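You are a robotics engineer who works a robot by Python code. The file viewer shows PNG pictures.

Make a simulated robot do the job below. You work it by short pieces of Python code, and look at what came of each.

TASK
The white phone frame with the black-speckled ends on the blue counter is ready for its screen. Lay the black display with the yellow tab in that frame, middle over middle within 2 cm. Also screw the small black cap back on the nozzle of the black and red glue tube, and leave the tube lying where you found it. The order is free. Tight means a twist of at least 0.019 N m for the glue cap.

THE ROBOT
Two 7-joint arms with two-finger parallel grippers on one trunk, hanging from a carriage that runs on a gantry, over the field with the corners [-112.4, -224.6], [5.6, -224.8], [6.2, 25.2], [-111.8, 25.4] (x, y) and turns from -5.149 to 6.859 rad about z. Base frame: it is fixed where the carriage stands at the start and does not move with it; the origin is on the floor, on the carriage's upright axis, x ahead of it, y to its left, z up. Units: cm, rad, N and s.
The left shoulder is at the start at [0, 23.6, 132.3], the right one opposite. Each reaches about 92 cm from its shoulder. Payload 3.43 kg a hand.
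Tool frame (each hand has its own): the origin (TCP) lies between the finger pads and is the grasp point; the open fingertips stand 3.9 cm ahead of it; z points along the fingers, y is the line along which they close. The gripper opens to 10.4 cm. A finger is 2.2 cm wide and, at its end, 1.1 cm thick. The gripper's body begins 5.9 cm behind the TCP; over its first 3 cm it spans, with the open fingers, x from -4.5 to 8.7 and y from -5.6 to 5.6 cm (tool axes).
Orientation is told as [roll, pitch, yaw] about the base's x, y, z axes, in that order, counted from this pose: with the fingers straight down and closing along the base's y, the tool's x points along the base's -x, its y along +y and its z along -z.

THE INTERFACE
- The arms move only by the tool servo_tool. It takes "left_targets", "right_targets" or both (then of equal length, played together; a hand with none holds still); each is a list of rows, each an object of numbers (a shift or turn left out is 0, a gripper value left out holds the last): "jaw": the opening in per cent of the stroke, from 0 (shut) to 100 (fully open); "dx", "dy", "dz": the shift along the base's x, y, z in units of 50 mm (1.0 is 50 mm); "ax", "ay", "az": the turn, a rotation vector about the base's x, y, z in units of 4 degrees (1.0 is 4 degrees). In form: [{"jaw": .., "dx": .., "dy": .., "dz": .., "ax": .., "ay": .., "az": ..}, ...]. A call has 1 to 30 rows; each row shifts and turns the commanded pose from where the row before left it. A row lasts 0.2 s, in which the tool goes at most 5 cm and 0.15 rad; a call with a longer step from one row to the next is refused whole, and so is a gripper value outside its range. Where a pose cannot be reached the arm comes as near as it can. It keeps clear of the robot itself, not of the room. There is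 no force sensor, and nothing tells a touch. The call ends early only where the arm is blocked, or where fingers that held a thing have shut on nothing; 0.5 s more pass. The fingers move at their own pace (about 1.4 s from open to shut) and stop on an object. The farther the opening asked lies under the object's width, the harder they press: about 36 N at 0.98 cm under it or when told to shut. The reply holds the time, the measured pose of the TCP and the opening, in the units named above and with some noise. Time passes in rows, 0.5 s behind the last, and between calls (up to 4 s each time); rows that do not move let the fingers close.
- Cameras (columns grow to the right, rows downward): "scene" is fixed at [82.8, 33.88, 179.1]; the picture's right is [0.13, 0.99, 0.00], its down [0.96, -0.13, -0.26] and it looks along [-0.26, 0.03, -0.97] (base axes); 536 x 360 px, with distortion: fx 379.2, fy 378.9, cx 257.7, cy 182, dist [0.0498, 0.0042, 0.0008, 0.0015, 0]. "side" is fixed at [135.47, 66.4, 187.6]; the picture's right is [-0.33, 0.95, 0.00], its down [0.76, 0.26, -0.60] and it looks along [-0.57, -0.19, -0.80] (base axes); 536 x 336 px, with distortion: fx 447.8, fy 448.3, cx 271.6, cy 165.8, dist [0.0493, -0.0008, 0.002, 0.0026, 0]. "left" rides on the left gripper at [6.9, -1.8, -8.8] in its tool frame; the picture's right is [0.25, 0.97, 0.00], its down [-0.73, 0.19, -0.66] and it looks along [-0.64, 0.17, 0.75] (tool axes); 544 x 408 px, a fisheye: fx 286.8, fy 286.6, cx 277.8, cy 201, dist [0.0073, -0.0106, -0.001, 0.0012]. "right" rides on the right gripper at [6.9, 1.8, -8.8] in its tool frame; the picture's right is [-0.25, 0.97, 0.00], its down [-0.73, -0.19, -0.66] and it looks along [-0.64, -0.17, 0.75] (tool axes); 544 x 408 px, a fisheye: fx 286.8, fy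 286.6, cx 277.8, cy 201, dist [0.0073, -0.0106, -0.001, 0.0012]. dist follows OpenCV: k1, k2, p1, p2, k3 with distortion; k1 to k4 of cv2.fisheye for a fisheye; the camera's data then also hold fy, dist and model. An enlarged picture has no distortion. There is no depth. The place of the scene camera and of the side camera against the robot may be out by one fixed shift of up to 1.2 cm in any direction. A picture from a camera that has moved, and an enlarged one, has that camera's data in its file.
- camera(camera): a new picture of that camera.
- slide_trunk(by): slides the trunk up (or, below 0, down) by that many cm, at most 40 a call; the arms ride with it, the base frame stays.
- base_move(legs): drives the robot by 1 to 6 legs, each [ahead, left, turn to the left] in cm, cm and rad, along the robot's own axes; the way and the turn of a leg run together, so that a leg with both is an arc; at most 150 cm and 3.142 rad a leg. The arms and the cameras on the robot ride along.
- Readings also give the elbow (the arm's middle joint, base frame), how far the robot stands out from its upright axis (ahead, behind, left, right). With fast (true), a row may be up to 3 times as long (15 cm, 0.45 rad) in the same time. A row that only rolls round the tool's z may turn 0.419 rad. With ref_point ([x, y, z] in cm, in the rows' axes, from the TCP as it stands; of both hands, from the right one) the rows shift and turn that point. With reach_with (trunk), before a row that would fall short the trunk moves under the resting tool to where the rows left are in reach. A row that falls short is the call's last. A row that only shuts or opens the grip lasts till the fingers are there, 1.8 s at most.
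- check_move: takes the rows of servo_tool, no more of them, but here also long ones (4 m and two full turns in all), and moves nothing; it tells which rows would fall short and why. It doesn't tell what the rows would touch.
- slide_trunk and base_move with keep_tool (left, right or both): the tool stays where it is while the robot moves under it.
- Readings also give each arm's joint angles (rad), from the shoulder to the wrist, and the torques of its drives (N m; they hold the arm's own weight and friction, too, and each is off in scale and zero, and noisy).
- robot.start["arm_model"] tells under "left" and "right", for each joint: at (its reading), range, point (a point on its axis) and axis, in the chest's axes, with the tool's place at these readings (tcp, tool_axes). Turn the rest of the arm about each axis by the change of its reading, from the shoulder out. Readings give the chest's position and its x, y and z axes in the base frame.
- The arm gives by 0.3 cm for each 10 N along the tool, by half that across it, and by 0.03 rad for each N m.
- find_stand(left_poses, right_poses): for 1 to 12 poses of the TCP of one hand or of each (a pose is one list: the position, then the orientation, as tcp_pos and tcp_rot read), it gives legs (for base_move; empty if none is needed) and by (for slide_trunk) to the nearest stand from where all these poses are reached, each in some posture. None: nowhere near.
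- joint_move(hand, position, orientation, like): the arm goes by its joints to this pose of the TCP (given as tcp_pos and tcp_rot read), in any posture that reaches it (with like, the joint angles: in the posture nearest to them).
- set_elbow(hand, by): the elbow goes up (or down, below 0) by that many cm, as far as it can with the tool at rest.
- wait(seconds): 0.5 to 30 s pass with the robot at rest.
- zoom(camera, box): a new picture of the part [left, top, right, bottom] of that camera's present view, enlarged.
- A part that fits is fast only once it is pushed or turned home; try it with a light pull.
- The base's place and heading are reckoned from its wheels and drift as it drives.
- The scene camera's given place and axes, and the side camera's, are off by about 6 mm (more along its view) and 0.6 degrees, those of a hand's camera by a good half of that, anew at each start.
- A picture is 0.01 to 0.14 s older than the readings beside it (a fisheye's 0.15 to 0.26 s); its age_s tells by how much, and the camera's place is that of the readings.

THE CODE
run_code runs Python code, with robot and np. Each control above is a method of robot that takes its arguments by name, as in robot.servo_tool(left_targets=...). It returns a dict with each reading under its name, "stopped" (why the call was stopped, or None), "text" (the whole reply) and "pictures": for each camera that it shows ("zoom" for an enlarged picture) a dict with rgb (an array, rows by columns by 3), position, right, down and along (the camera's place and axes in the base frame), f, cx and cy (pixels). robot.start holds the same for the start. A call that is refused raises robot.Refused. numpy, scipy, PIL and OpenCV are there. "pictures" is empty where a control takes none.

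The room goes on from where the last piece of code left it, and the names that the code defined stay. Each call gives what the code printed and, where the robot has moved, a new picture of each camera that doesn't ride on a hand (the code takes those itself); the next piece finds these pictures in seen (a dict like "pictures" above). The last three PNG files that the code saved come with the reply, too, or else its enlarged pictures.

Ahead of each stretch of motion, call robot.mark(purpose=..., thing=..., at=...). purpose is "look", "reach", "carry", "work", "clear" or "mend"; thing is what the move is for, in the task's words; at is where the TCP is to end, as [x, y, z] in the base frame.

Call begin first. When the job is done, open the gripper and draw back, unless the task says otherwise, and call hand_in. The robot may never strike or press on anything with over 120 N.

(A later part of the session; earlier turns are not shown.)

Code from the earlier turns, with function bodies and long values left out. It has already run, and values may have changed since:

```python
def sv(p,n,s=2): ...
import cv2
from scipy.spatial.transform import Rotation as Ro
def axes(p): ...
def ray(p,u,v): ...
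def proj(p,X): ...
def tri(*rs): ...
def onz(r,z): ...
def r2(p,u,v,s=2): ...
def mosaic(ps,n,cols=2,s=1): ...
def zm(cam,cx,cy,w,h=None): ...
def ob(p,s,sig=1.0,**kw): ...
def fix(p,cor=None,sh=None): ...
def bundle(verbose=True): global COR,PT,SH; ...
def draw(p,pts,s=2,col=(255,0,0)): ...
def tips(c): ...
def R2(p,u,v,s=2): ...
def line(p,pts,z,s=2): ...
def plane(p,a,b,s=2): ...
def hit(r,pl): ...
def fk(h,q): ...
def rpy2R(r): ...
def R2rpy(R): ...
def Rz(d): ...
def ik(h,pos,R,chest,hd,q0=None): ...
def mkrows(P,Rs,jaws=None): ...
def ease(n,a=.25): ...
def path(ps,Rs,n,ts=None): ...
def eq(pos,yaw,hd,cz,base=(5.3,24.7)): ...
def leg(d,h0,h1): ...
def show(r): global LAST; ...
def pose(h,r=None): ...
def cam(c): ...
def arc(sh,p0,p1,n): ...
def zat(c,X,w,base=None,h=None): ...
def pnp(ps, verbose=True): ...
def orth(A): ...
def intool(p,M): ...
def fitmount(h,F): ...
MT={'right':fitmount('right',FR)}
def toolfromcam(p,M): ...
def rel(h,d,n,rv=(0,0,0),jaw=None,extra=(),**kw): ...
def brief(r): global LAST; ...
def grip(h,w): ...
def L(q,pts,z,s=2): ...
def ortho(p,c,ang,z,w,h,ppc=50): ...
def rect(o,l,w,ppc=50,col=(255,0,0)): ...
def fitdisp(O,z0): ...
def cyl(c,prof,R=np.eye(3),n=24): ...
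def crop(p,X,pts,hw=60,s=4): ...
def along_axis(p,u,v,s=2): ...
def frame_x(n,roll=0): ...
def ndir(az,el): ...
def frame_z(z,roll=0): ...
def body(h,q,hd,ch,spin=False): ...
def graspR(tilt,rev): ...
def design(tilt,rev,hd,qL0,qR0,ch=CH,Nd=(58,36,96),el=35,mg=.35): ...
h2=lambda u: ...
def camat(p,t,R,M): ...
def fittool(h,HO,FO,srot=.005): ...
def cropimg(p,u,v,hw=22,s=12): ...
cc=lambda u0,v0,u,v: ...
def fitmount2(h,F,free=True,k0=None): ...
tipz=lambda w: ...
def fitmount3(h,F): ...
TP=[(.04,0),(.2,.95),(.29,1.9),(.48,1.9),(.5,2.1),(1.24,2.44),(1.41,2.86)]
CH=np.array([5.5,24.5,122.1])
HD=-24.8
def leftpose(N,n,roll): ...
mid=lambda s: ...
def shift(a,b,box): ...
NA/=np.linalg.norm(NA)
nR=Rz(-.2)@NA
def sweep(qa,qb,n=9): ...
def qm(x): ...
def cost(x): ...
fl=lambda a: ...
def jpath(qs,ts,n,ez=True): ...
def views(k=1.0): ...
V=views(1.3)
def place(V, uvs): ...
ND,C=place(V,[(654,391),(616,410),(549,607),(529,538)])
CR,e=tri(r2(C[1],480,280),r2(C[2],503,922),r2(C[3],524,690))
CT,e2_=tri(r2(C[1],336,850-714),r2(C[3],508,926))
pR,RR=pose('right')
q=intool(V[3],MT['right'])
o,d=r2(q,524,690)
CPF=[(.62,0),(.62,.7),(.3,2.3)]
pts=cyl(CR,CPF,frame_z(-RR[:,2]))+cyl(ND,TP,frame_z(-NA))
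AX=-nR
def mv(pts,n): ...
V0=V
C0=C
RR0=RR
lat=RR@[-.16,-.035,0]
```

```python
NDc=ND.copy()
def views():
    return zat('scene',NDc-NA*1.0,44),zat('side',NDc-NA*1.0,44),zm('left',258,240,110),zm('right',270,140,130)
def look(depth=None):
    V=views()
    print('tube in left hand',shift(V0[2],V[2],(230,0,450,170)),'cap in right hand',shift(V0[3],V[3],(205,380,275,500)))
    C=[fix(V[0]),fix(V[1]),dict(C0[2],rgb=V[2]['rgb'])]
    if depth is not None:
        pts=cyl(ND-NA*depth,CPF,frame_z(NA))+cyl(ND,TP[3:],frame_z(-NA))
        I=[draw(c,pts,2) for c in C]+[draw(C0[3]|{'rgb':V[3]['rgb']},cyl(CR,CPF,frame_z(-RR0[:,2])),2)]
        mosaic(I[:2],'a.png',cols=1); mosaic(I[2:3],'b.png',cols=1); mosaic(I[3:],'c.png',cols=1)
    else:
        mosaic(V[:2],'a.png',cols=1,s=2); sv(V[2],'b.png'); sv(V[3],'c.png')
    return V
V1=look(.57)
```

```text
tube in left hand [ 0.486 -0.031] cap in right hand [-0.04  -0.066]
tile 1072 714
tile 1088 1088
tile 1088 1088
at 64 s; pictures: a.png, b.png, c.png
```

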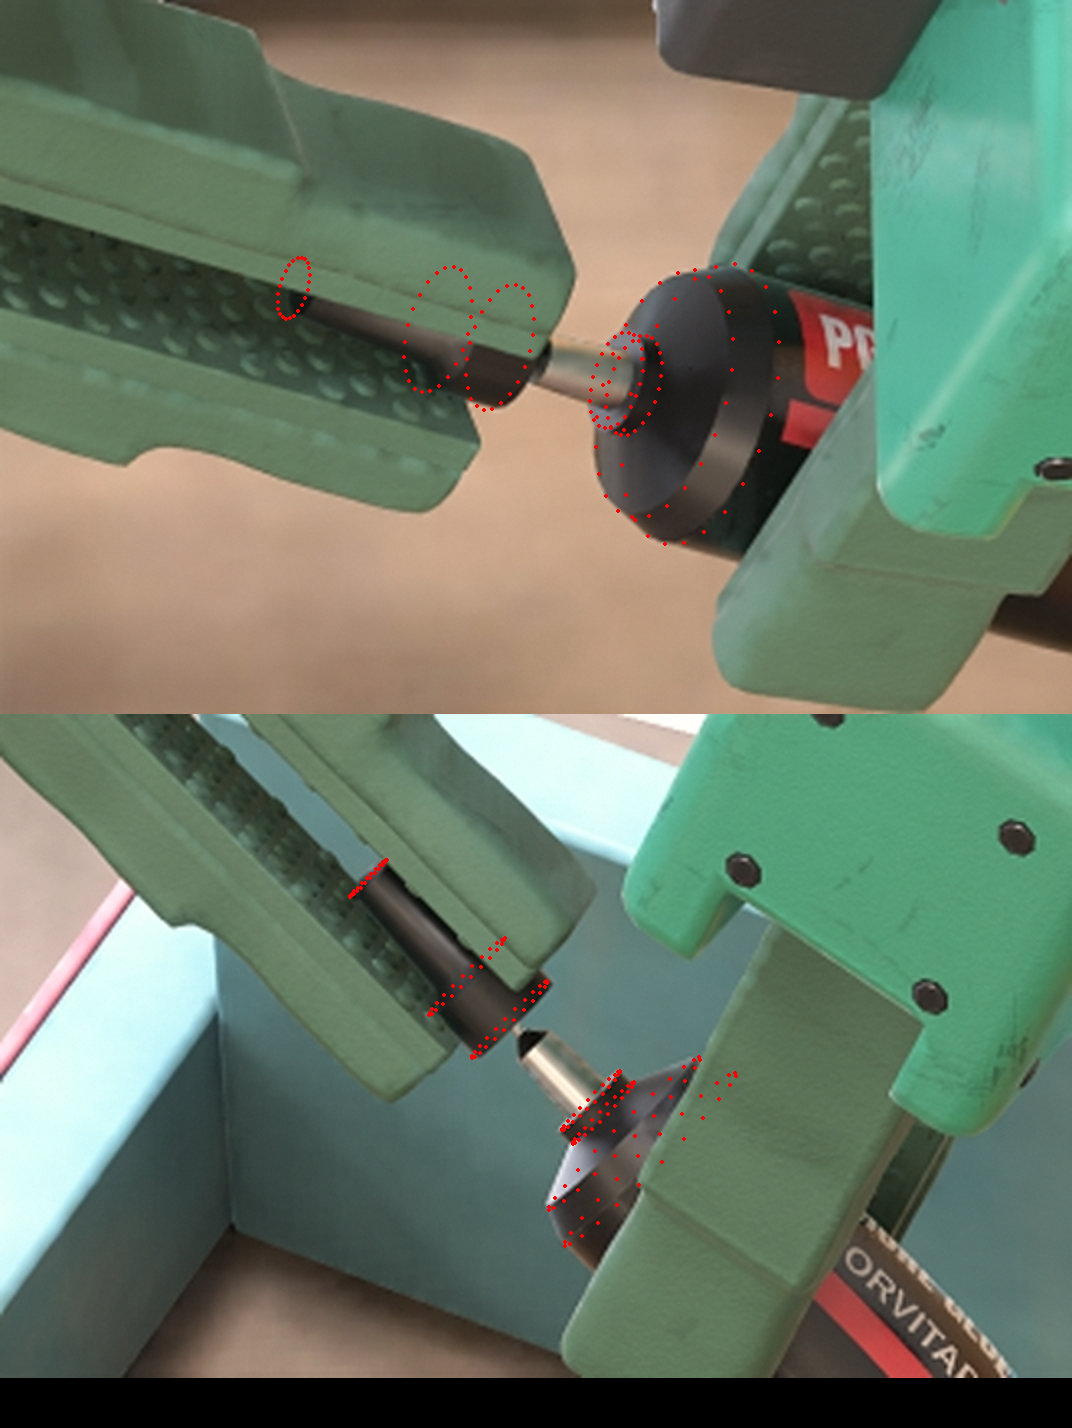

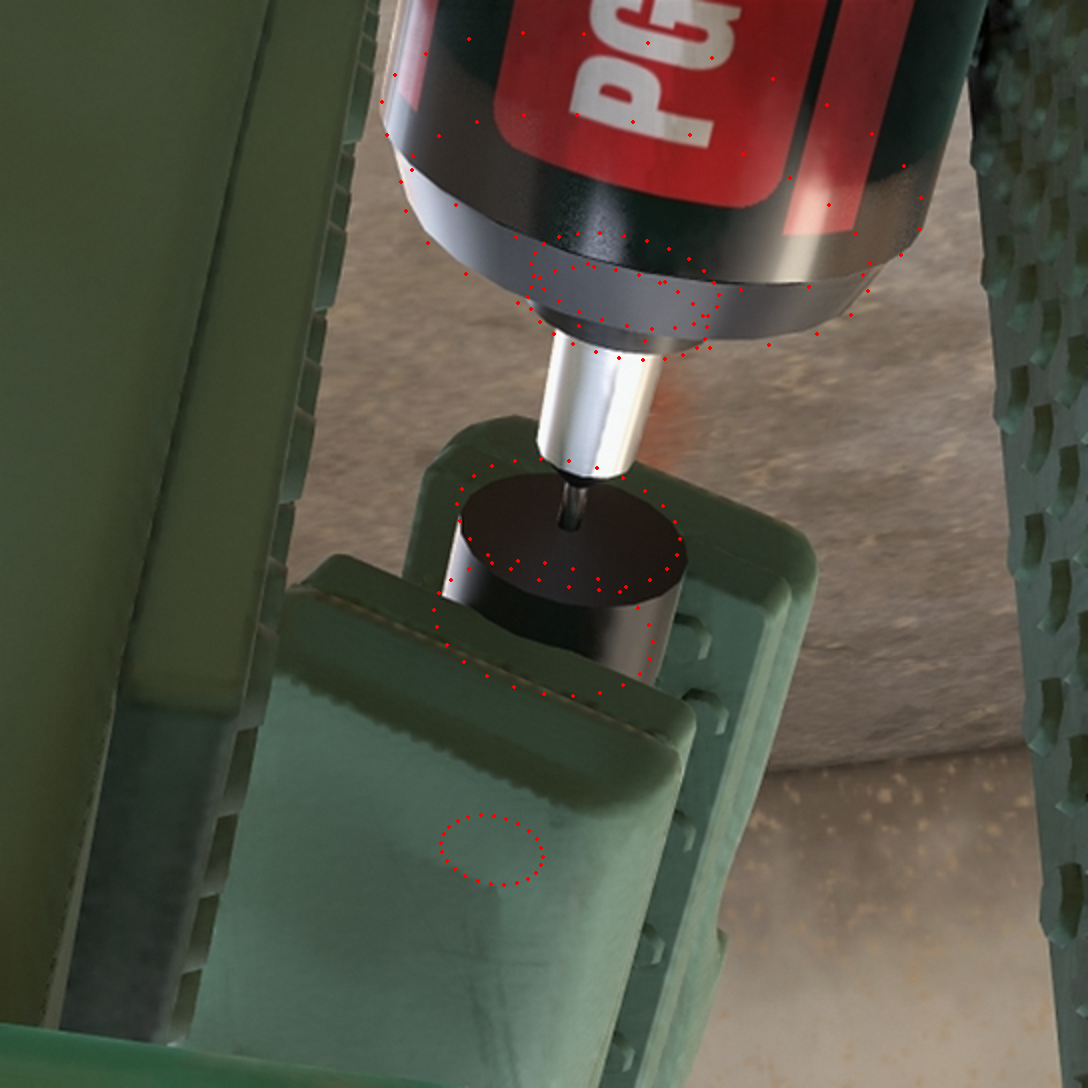

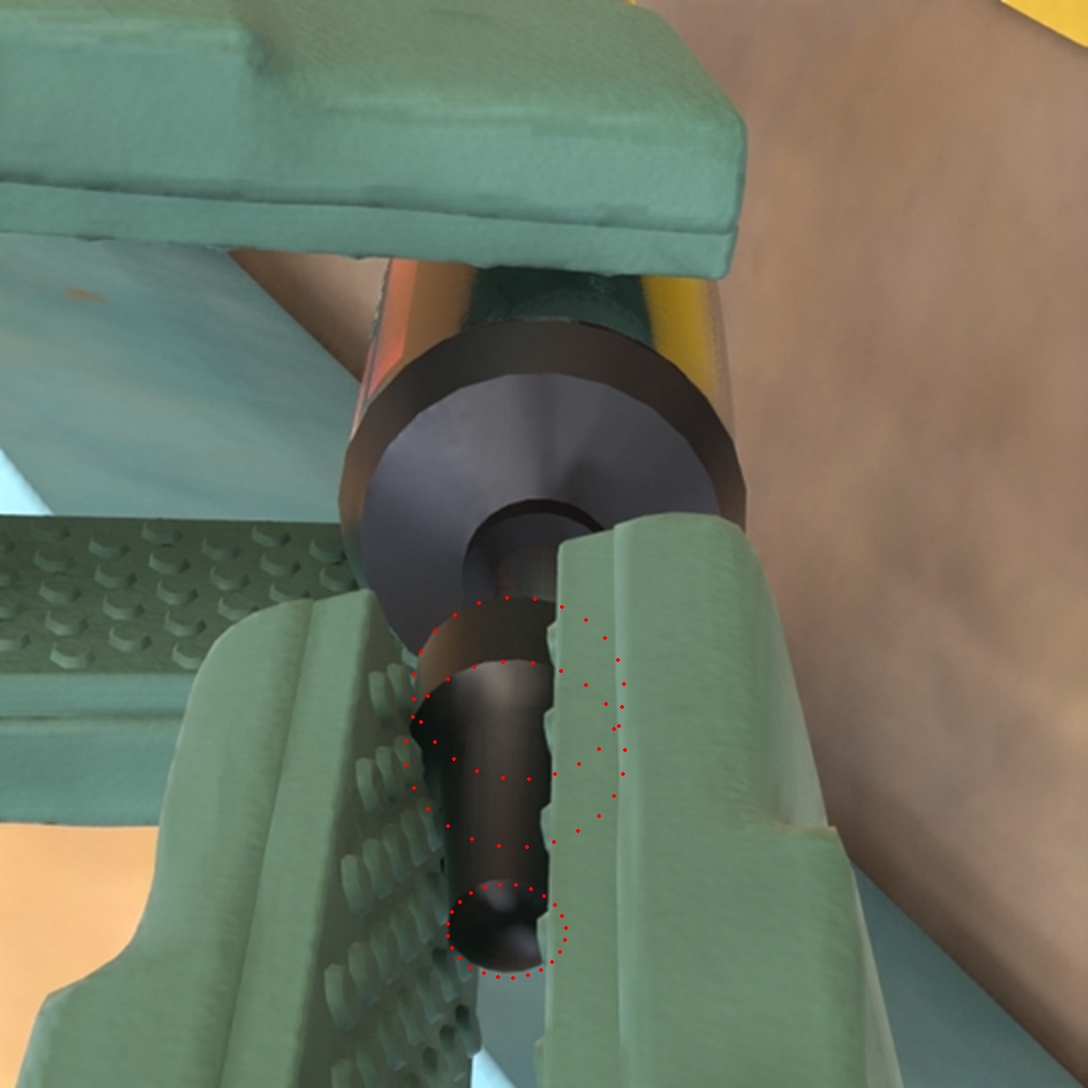

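```python
def rim(V,s_uv,l_uv):
    X,e=tri(R2(V[1],*s_uv),r2(C0[2],*l_uv)); d=(ND-X)@NA; lat=ND-NA*d-X; print('depth',round(d,2),'lat',lat,e); return d,lat
d,lat=rim(V1,(513.5,1021-714),(574,539))
r=mv([lat+.35*AX,lat+(1.6-d)*AX],4)
```

```text
depth 0.57 lat [-0.037 -0.053 -0.095] [0.04, 0.04]
t 65.4 stopped None chest [5.49, 24.59, 122.28]
left [58.16, 38.72, 94.26] [0.237, -0.294, -1.765] w 3.08 q [0.422, -0.602, 1.316, 1.367, 2.583, 2.388, 0.656] tq [-0.27, 9.48, 15.39, 8.53, 0.84, 0.45, -0.02] el [19.59, 46.02, 98.89]
right [57.23, 33.66, 95.41] [-0.873, 0.573, -2.967] w 1.0 q [-0.656, 0.328, 0.723, 0.75, 1.346, -1.566, -2.916] tq [0.52, 19.03, 15.42, 12.9, 0.74, 1.09, -0.09] el [16.3, 7.73, 102.33]
at 65 s; pictures: scene, side
```

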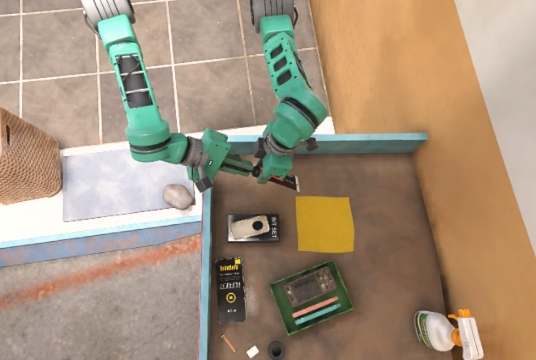

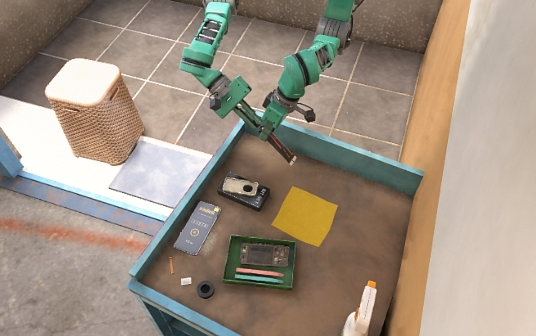

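```python
V2=look(1.6)
```

```text
tube in left hand [-4.76   0.167] cap in right hand [0.024 0.089]
tile 1072 714
tile 1088 1088
tile 1088 1088
at 65 s; pictures: a.png, b.png, c.png
```

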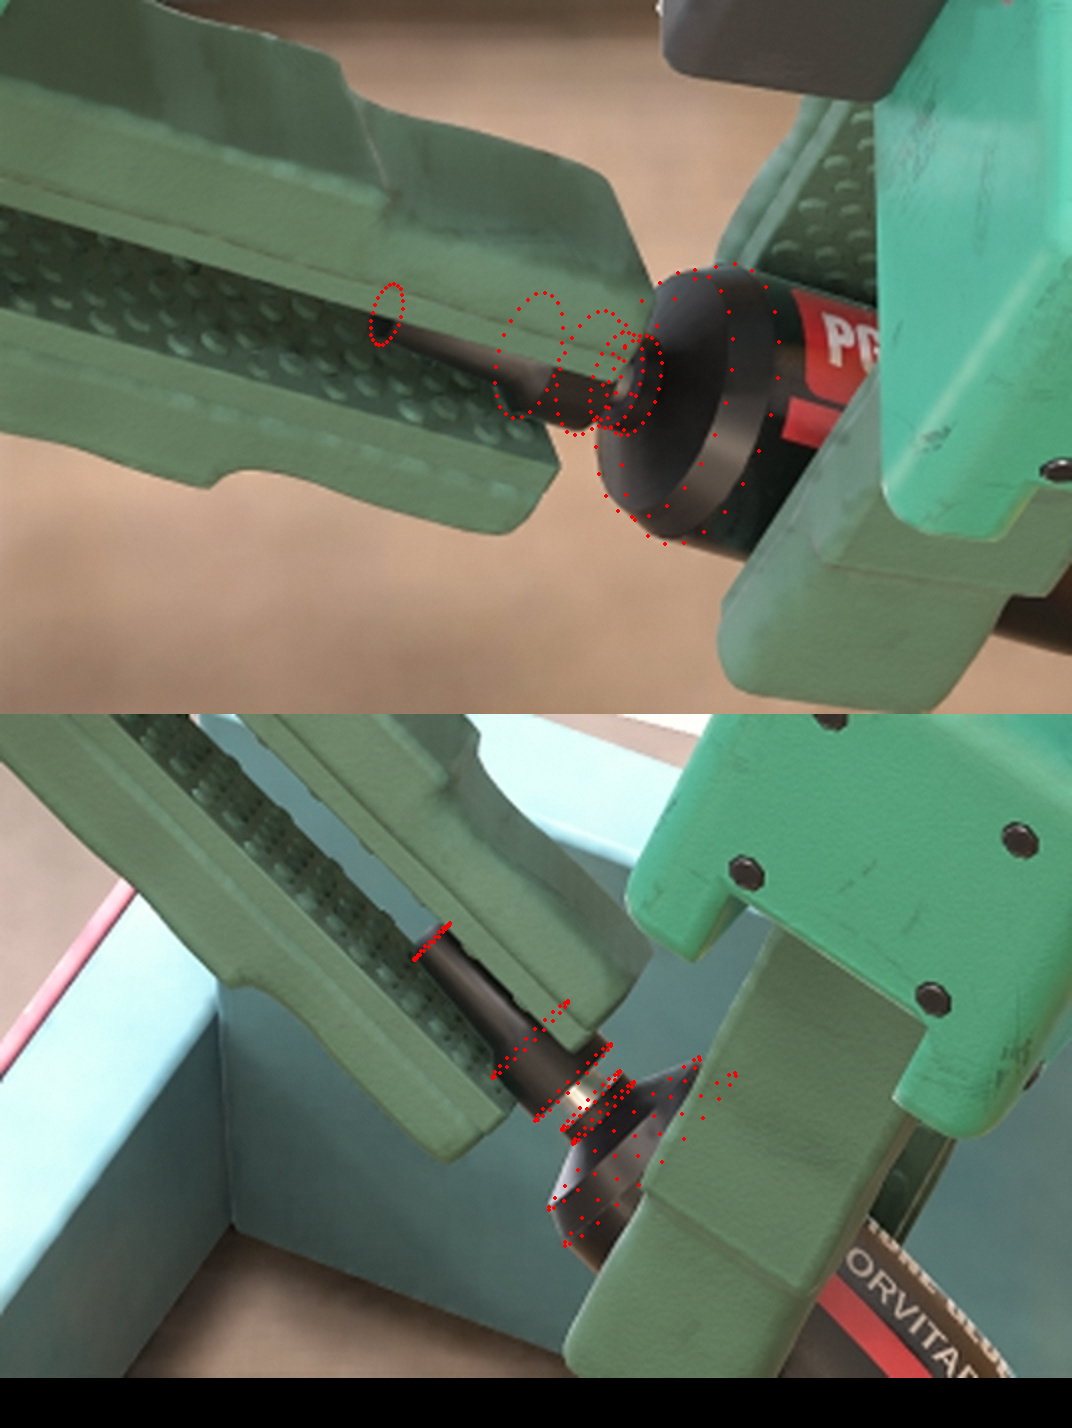

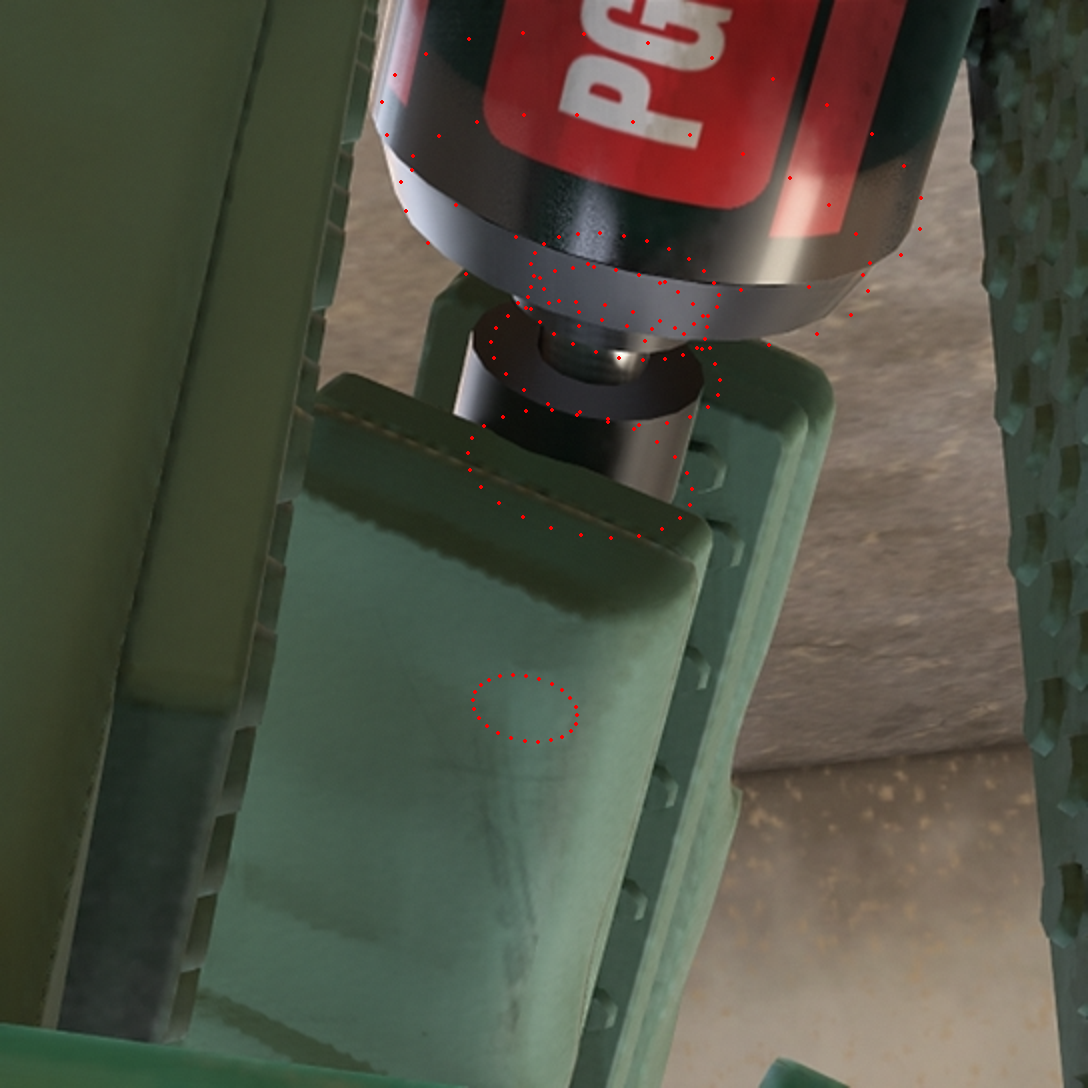

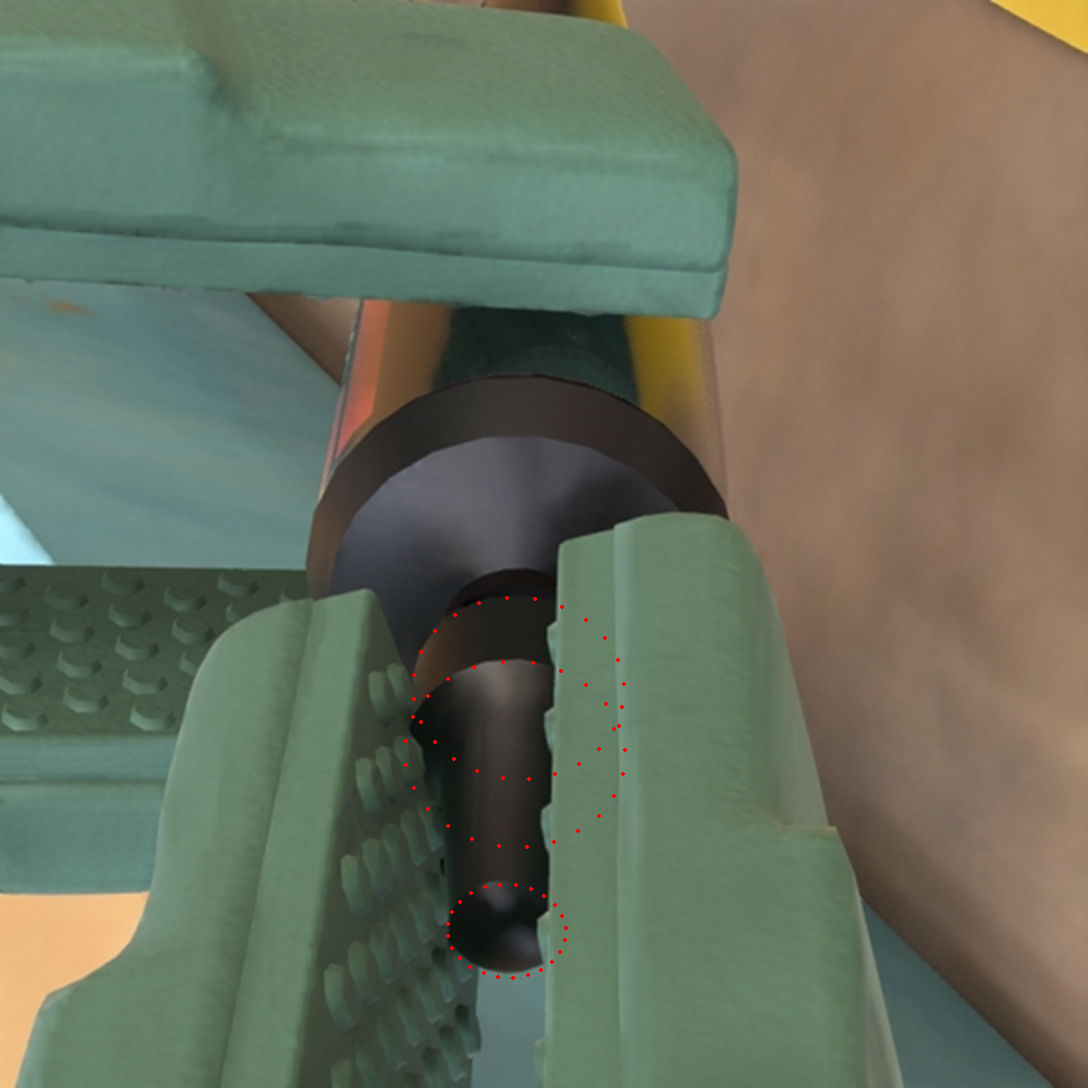

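```python
def jac(h,X):
    q=np.array(LAST[h+'_joint angles'],float); t,R,_,_=body(h,q,HD,CH); xt=R.T@(X-t); J=[]
    for i in range(7):
        dq=q.copy(); dq[i]+=1e-4; t2,R2_,_,_=body(h,dq,HD,CH); J.append(np.r_[(t2+R2_@xt-X)/100,Ro.from_matrix(R2_@R.T).as_rotvec()]/1e-4)
    return np.array(J)
TQ0={'left':np.array([-.3,9.15,15.35,8.8,.5,.08,.05]),'right':np.array([.45,18.4,15.75,12.8,.69,1.06,-.06])}
def force():
    w=1/np.array([.3,.4,.3,.35,.06,.06,.04]); J=jac('left',ND-1.7*NA)[:,:3]
    F=-np.linalg.lstsq(J*w[:,None],(np.array(LAST['left_joint torques'])-TQ0['left'])*w,rcond=None)[0]
    print('force on tube',F,'axial',round(F@AX,1))
force()
def sideaxis(ppc=150):
    p=fix(zat('side',NDc-NA*1.5,36)); v=ND-p['position']; v/=np.linalg.norm(v); e=np.cross(v,NA); e/=np.linalg.norm(e)
    U,W=np.meshgrid(np.arange(-1,4,1/ppc),np.arange(-1.8,1.8,1/ppc))
    X=ND-U.reshape(-1,1)*NA-W.reshape(-1,1)*e; m=proj(p,X).reshape(*U.shape,2).astype(np.float32)
    a=cv2.remap(p['rgb'].astype(np.uint8),m[...,0],m[...,1],cv2.INTER_CUBIC); a=(255*(a/255.)**.65).astype(np.uint8)
    for k in range(0,50): a[:14 if k%5==0 else 6,int(k*ppc/10)]=(255,0,0)
    return {'rgb':a}
SA=[sideaxis()]; VS=[V2]; TURN=0
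def screw(ang,adv,n):
    global TURN
    z=pose('right')[1][:,2]; s=np.diff(ease(n,.2))
    rows=[dict(zip(('dx','dy','dz','ax','ay','az'),map(float,np.r_[AX*adv*f/5,z*np.degrees(ang*f)/4]))) for f in s]
    r=robot.servo_tool(right_targets=rows); TURN+=ang; brief(r); force(); return r
robot.mark(purpose='work',thing='small black cap',at=fl(pose('right')[0]+.35*AX))
r=screw(np.pi/2,.15,14)
```

```text
force on tube [ 1.909  0.643 -0.862] axial 1.4
t 68.6 stopped None chest [5.48, 24.52, 122.4]
left [58.29, 38.59, 94.23] [0.237, -0.294, -1.765] w 3.08 q [0.422, -0.585, 1.279, 1.388, 2.58, 2.389, 0.654] tq [-1.43, 9.73, 16.37, 9.71, 1.35, 0.66, 0.04] el [19.71, 45.93, 99.18]
right [57.28, 33.75, 95.45] [-0.79, -0.703, 2.316] w 1.0 q [-0.658, 0.272, 0.939, 0.513, 1.337, -1.499, -1.428] tq [0.18, 17.34, 14.6, 11.75, 0.45, 1.01, -0.02] el [16.14, 7.94, 104.77]
force on tube [ 1.036  2.959 -2.37 ] axial 3.9
at 69 s; pictures: scene, side, 191_zoom.png
```

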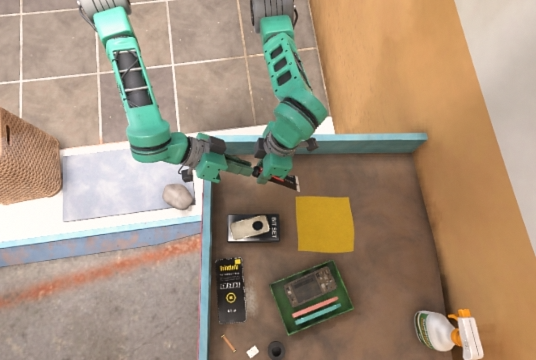

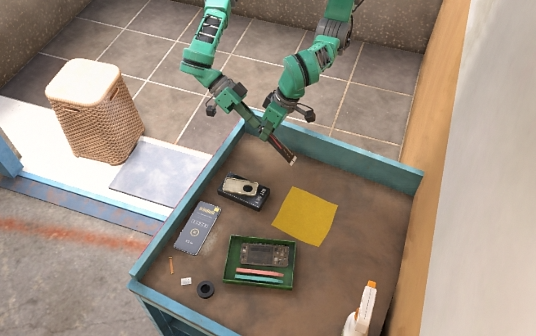

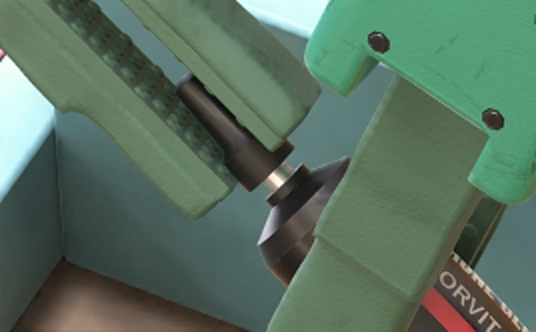

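```python
def check():
    V=views(); VS.append(V); SA.append(sideaxis())
    print('turn',np.degrees(TURN),'tube in left hand',shift(V0[2],V[2],(260,0,400,100)),'cap in right hand',shift(V0[3],V[3],(205,380,275,500)))
    mosaic(SA[-2:],'a.png',cols=1); sv(V[2],'b.png'); sv(zm('right',266,160,60),'c.png')
check()
```

```text
turn 90.0 tube in left hand [-4.333  0.357] cap in right hand [ 0.505 -0.002]
tile 750 540
at 69 s; pictures: a.png, b.png, c.png
```

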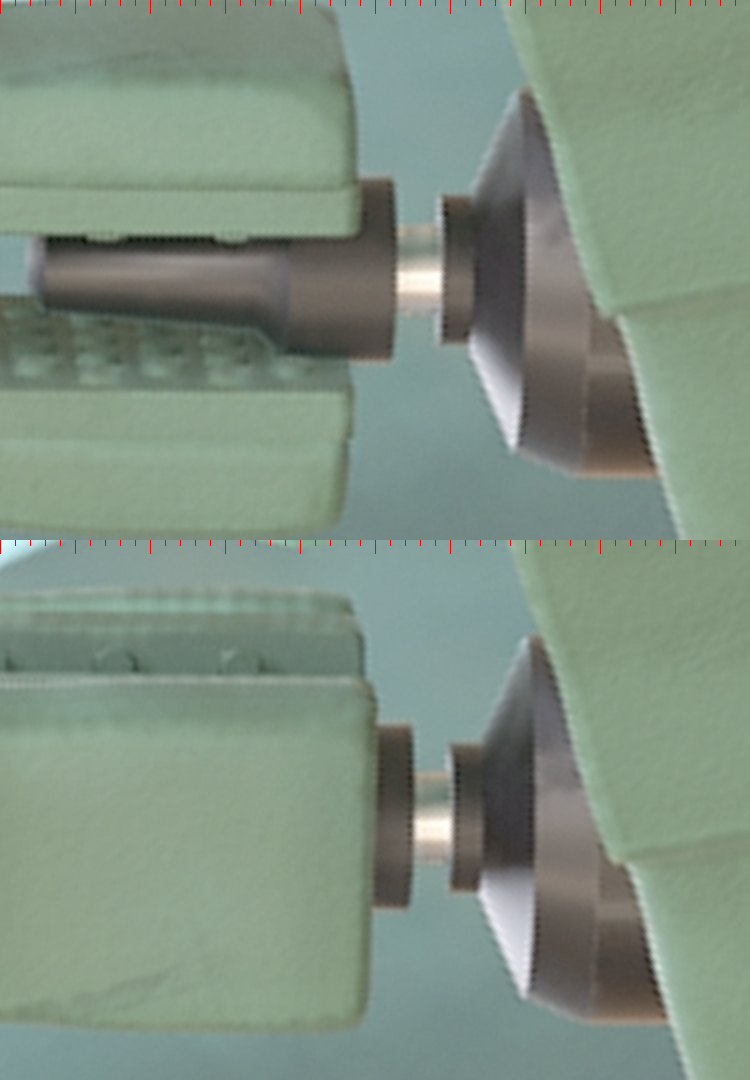

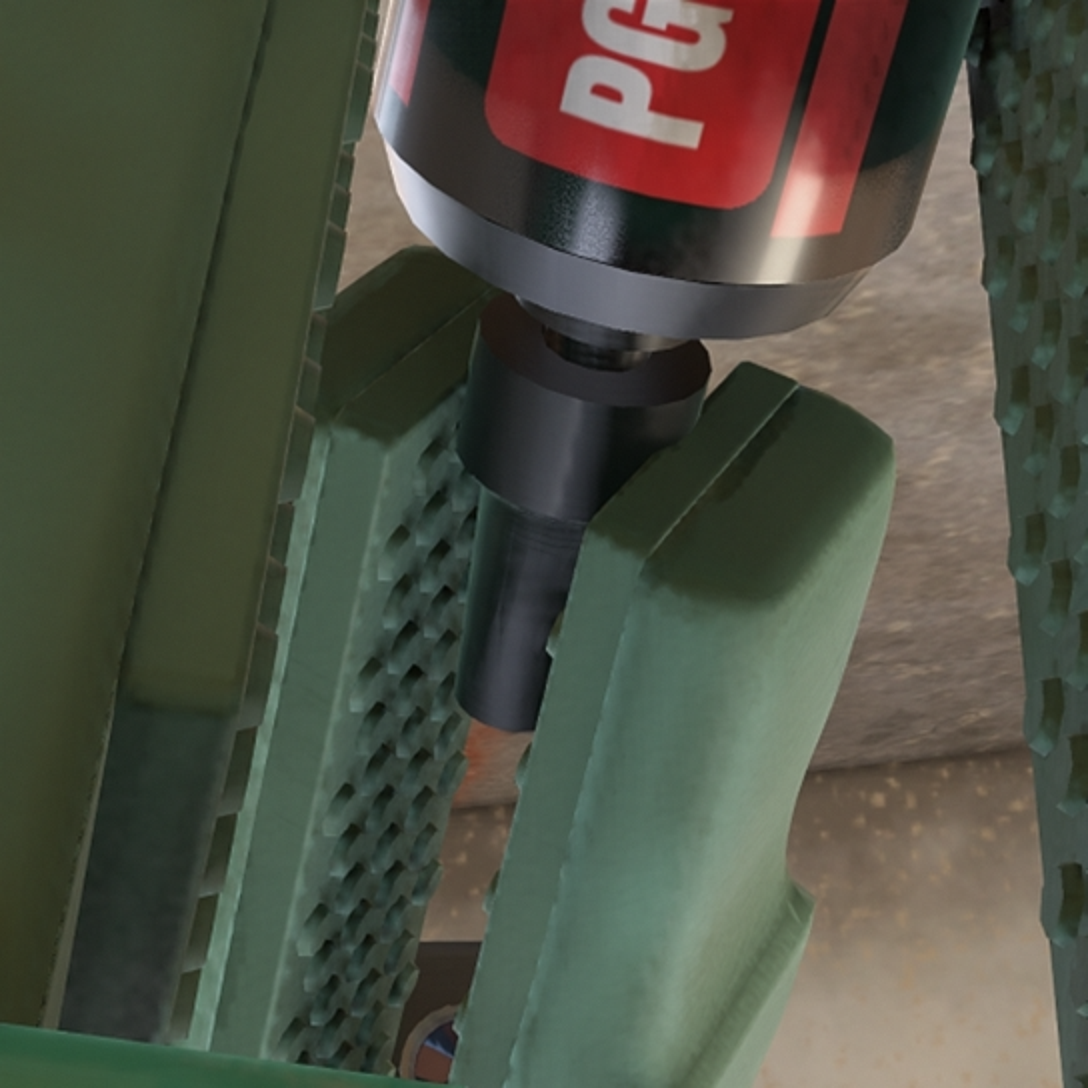

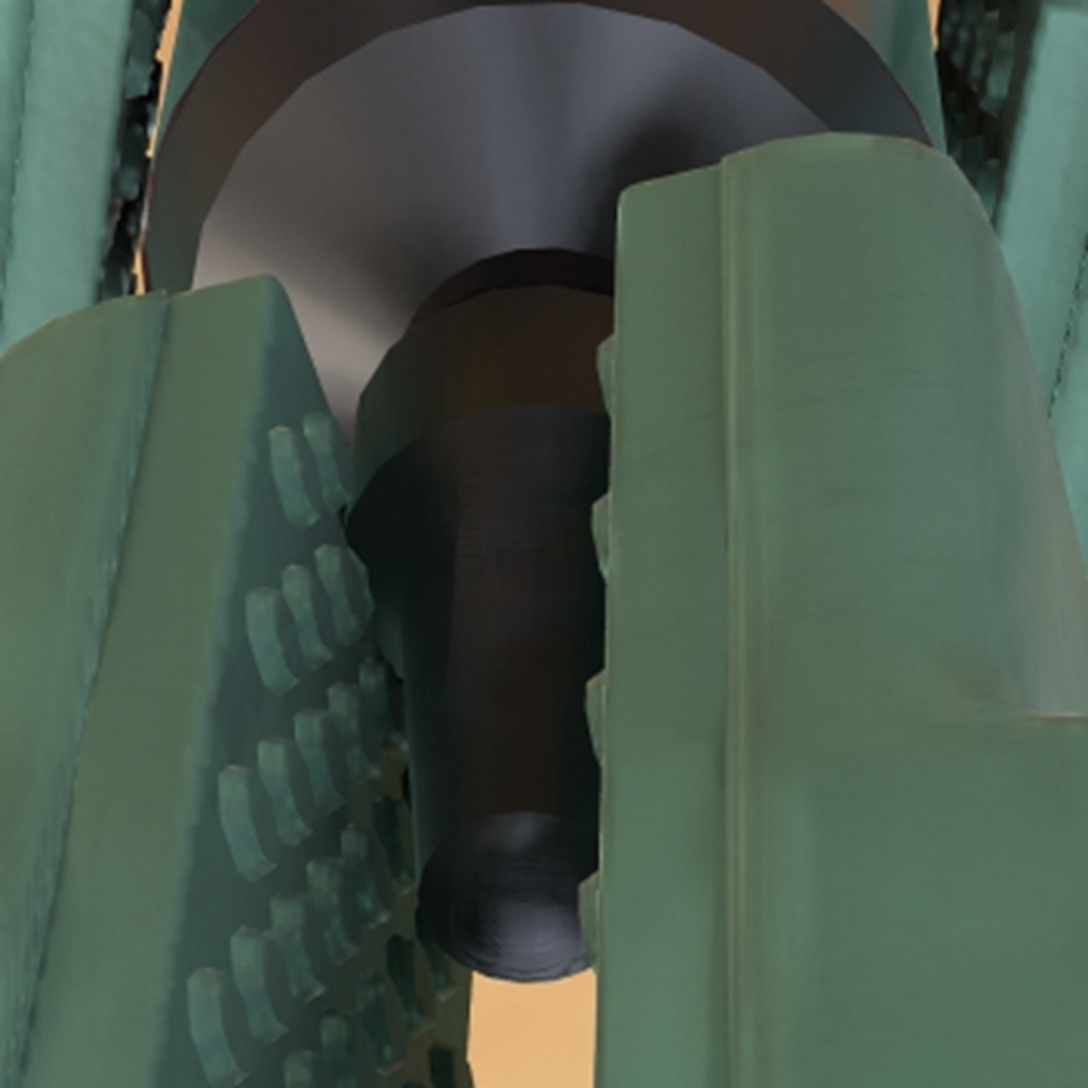

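```python
r=screw(2.4,.06,21)
```

```text
t 73.1 stopped None chest [5.51, 24.51, 121.86]
left [57.98, 38.59, 94.24] [0.237, -0.294, -1.769] w 3.08 q [0.422, -0.595, 1.312, 1.372, 2.569, 2.409, 0.642] tq [-1.27, 10.76, 17.33, 9.92, 0.99, 0.01, 0.2] el [19.53, 45.8, 98.78]
right [57.29, 33.76, 95.46] [1.002, 0.111, -0.328] w 1.0 q [-0.658, 0.272, 1.218, 0.131, 1.339, -1.415, 0.853] tq [-1.13, 16.75, 14.18, 10.8, 0.69, -0.15, 0.04] el [15.65, 7.72, 109.03]
force on tube [-3.766  2.631 -2.27 ] axial 2.6
at 73 s; pictures: scene, side
```

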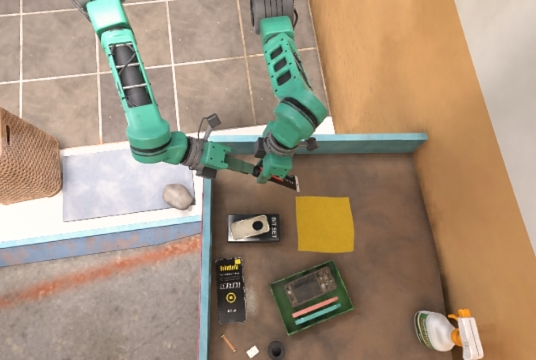

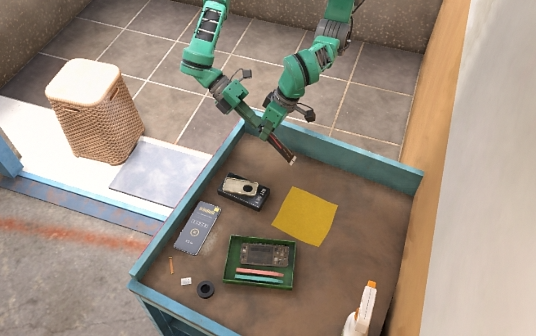

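```python
check()
```

```text
turn 227.50987083139756 tube in left hand [-5.275 -0.319] cap in right hand [ 0.01  -0.413]
tile 750 540
at 73 s; pictures: a.png, b.png, c.png
```

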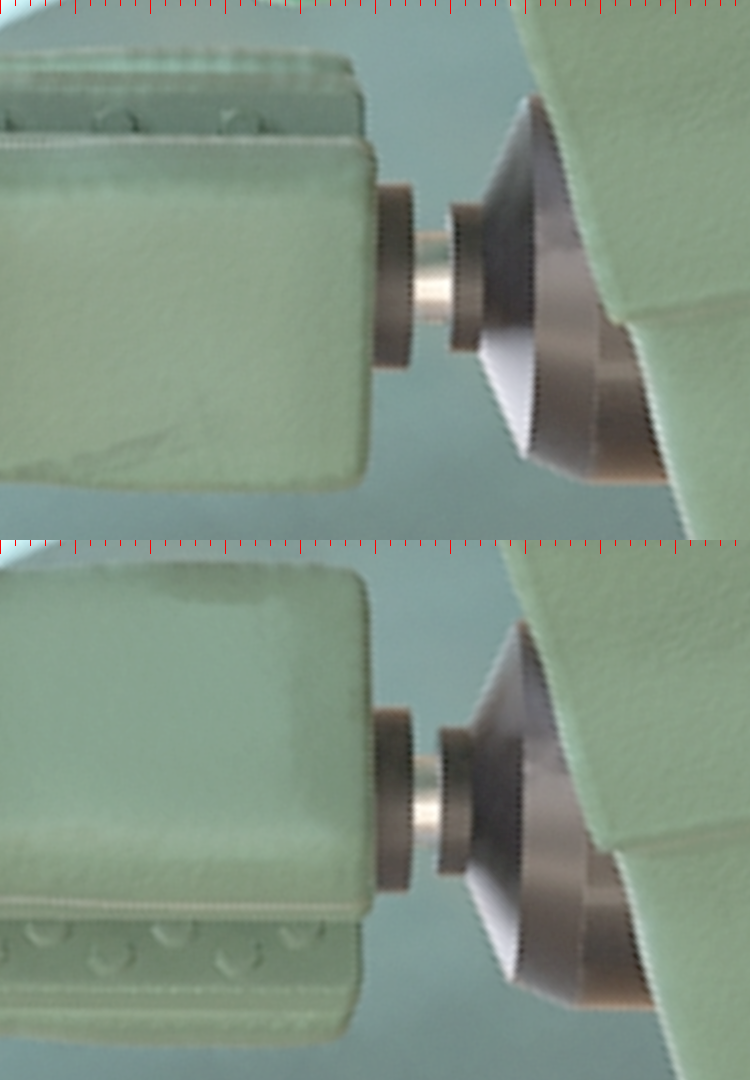

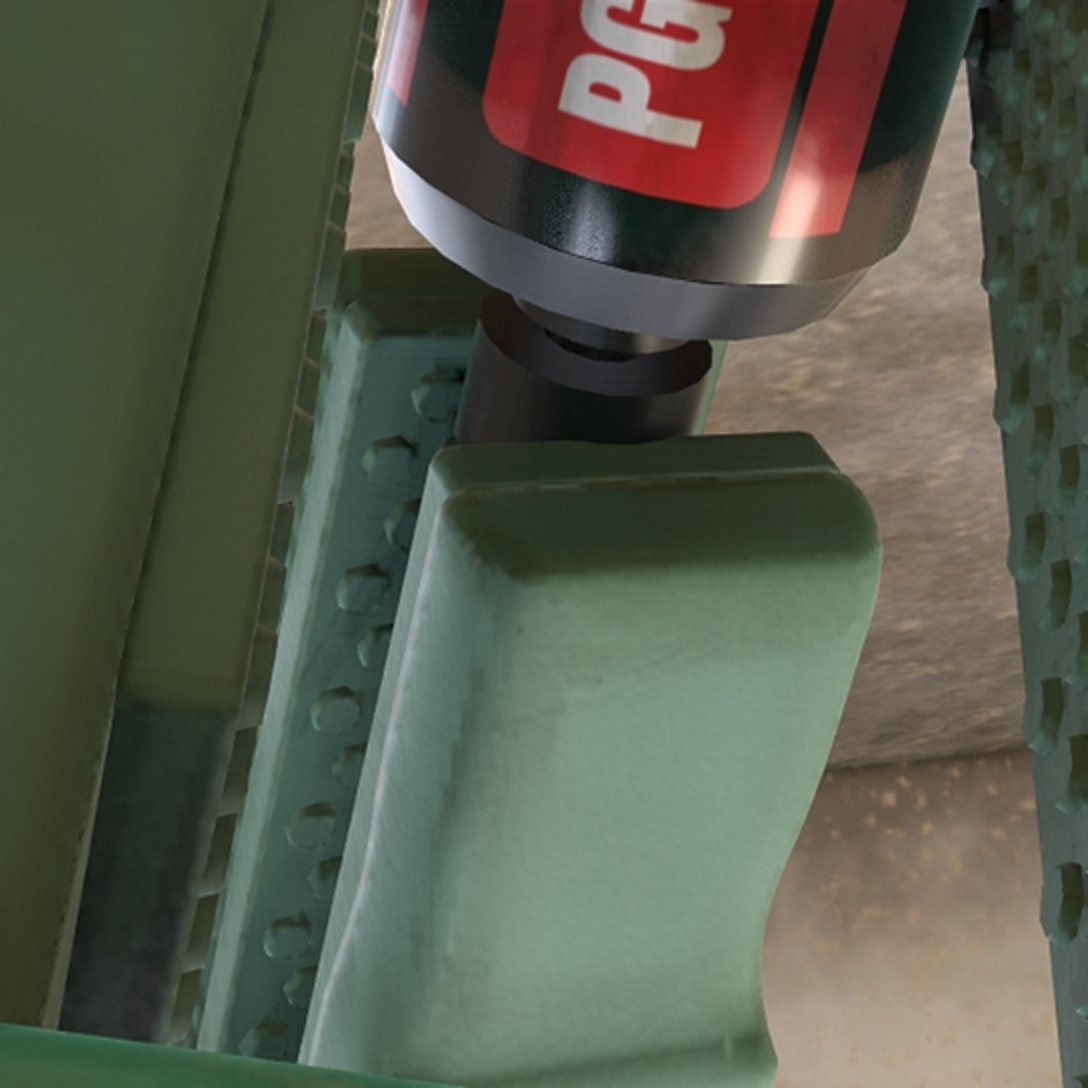

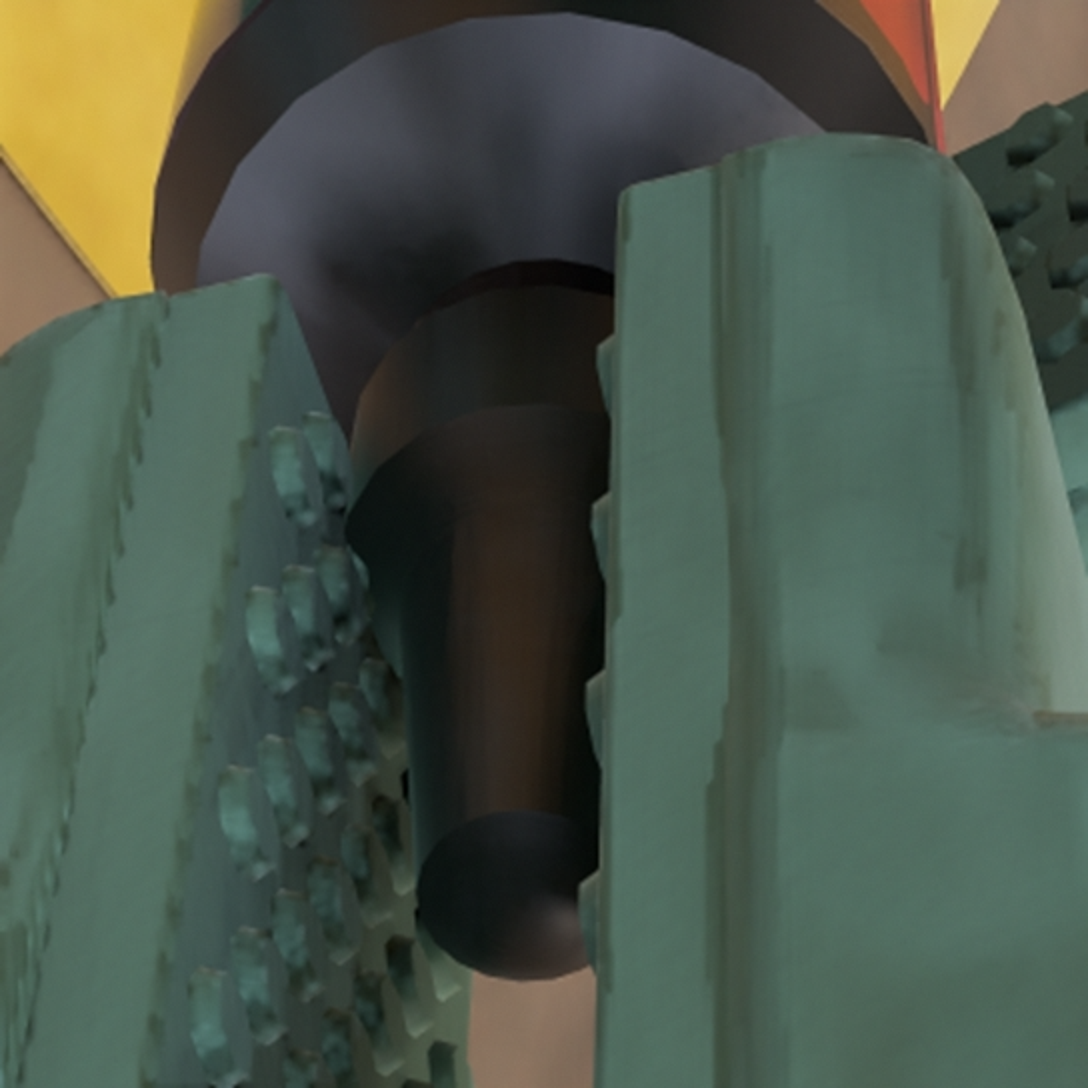

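```python
def screw(ang,adv,n,lat=np.zeros(3),go=True):
    global TURN
    z=pose('right')[1][:,2]; s=np.diff(ease(n,.2))
    rows=[dict(zip(('dx','dy','dz','ax','ay','az'),map(float,np.r_[(AX*adv+lat)*f/5,z*np.degrees(ang*f)/4]))) for f in s]
    ck=robot.check_move(right_targets=rows)['text']; print(ck)
    if ck.startswith('every') and go:
        r=robot.servo_tool(right_targets=rows); TURN+=ang; brief(r); force(); return r
print(pose('right')[1][:,2],AX)
r=screw(2.05,.03,18,lat=np.array([.07,-.01,.01]))
```

```text
[ 0.215  0.817 -0.535] [ 0.207  0.816 -0.539]
every row is in reach
t 77.0 stopped None chest [5.55, 24.45, 121.58]
left [58.07, 38.6, 94.26] [0.239, -0.296, -1.768] w 3.08 q [0.422, -0.599, 1.33, 1.363, 2.567, 2.412, 0.644] tq [-0.05, 8.06, 15.64, 8.66, 0.57, 0.43, 0.0] el [19.67, 46.07, 98.64]
right [57.31, 33.75, 95.4] [-0.736, 0.77, -2.746] w 1.0 q [-0.658, 0.286, 1.279, 0.024, 1.34, -1.389, 2.862] tq [1.11, 18.16, 15.6, 13.7, 0.56, 1.13, -0.09] el [15.64, 7.75, 109.74]
force on tube [ 3.233 -0.94  -0.853] axial 0.4
at 77 s; pictures: scene, side
```

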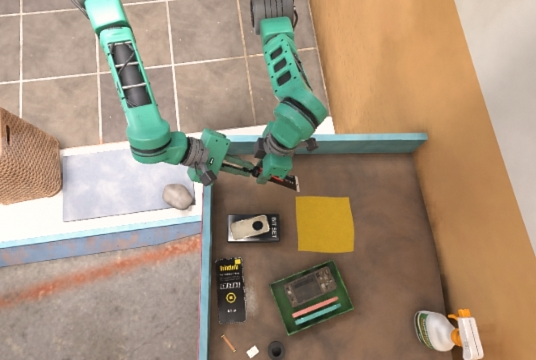

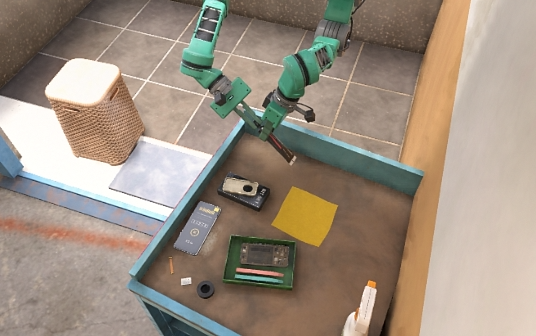

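```python
check()
```

```text
turn 344.9662188332163 tube in left hand [-4.712  0.038] cap in right hand [-0.197 -0.017]
tile 750 540
at 77 s; pictures: a.png, b.png, c.png
```

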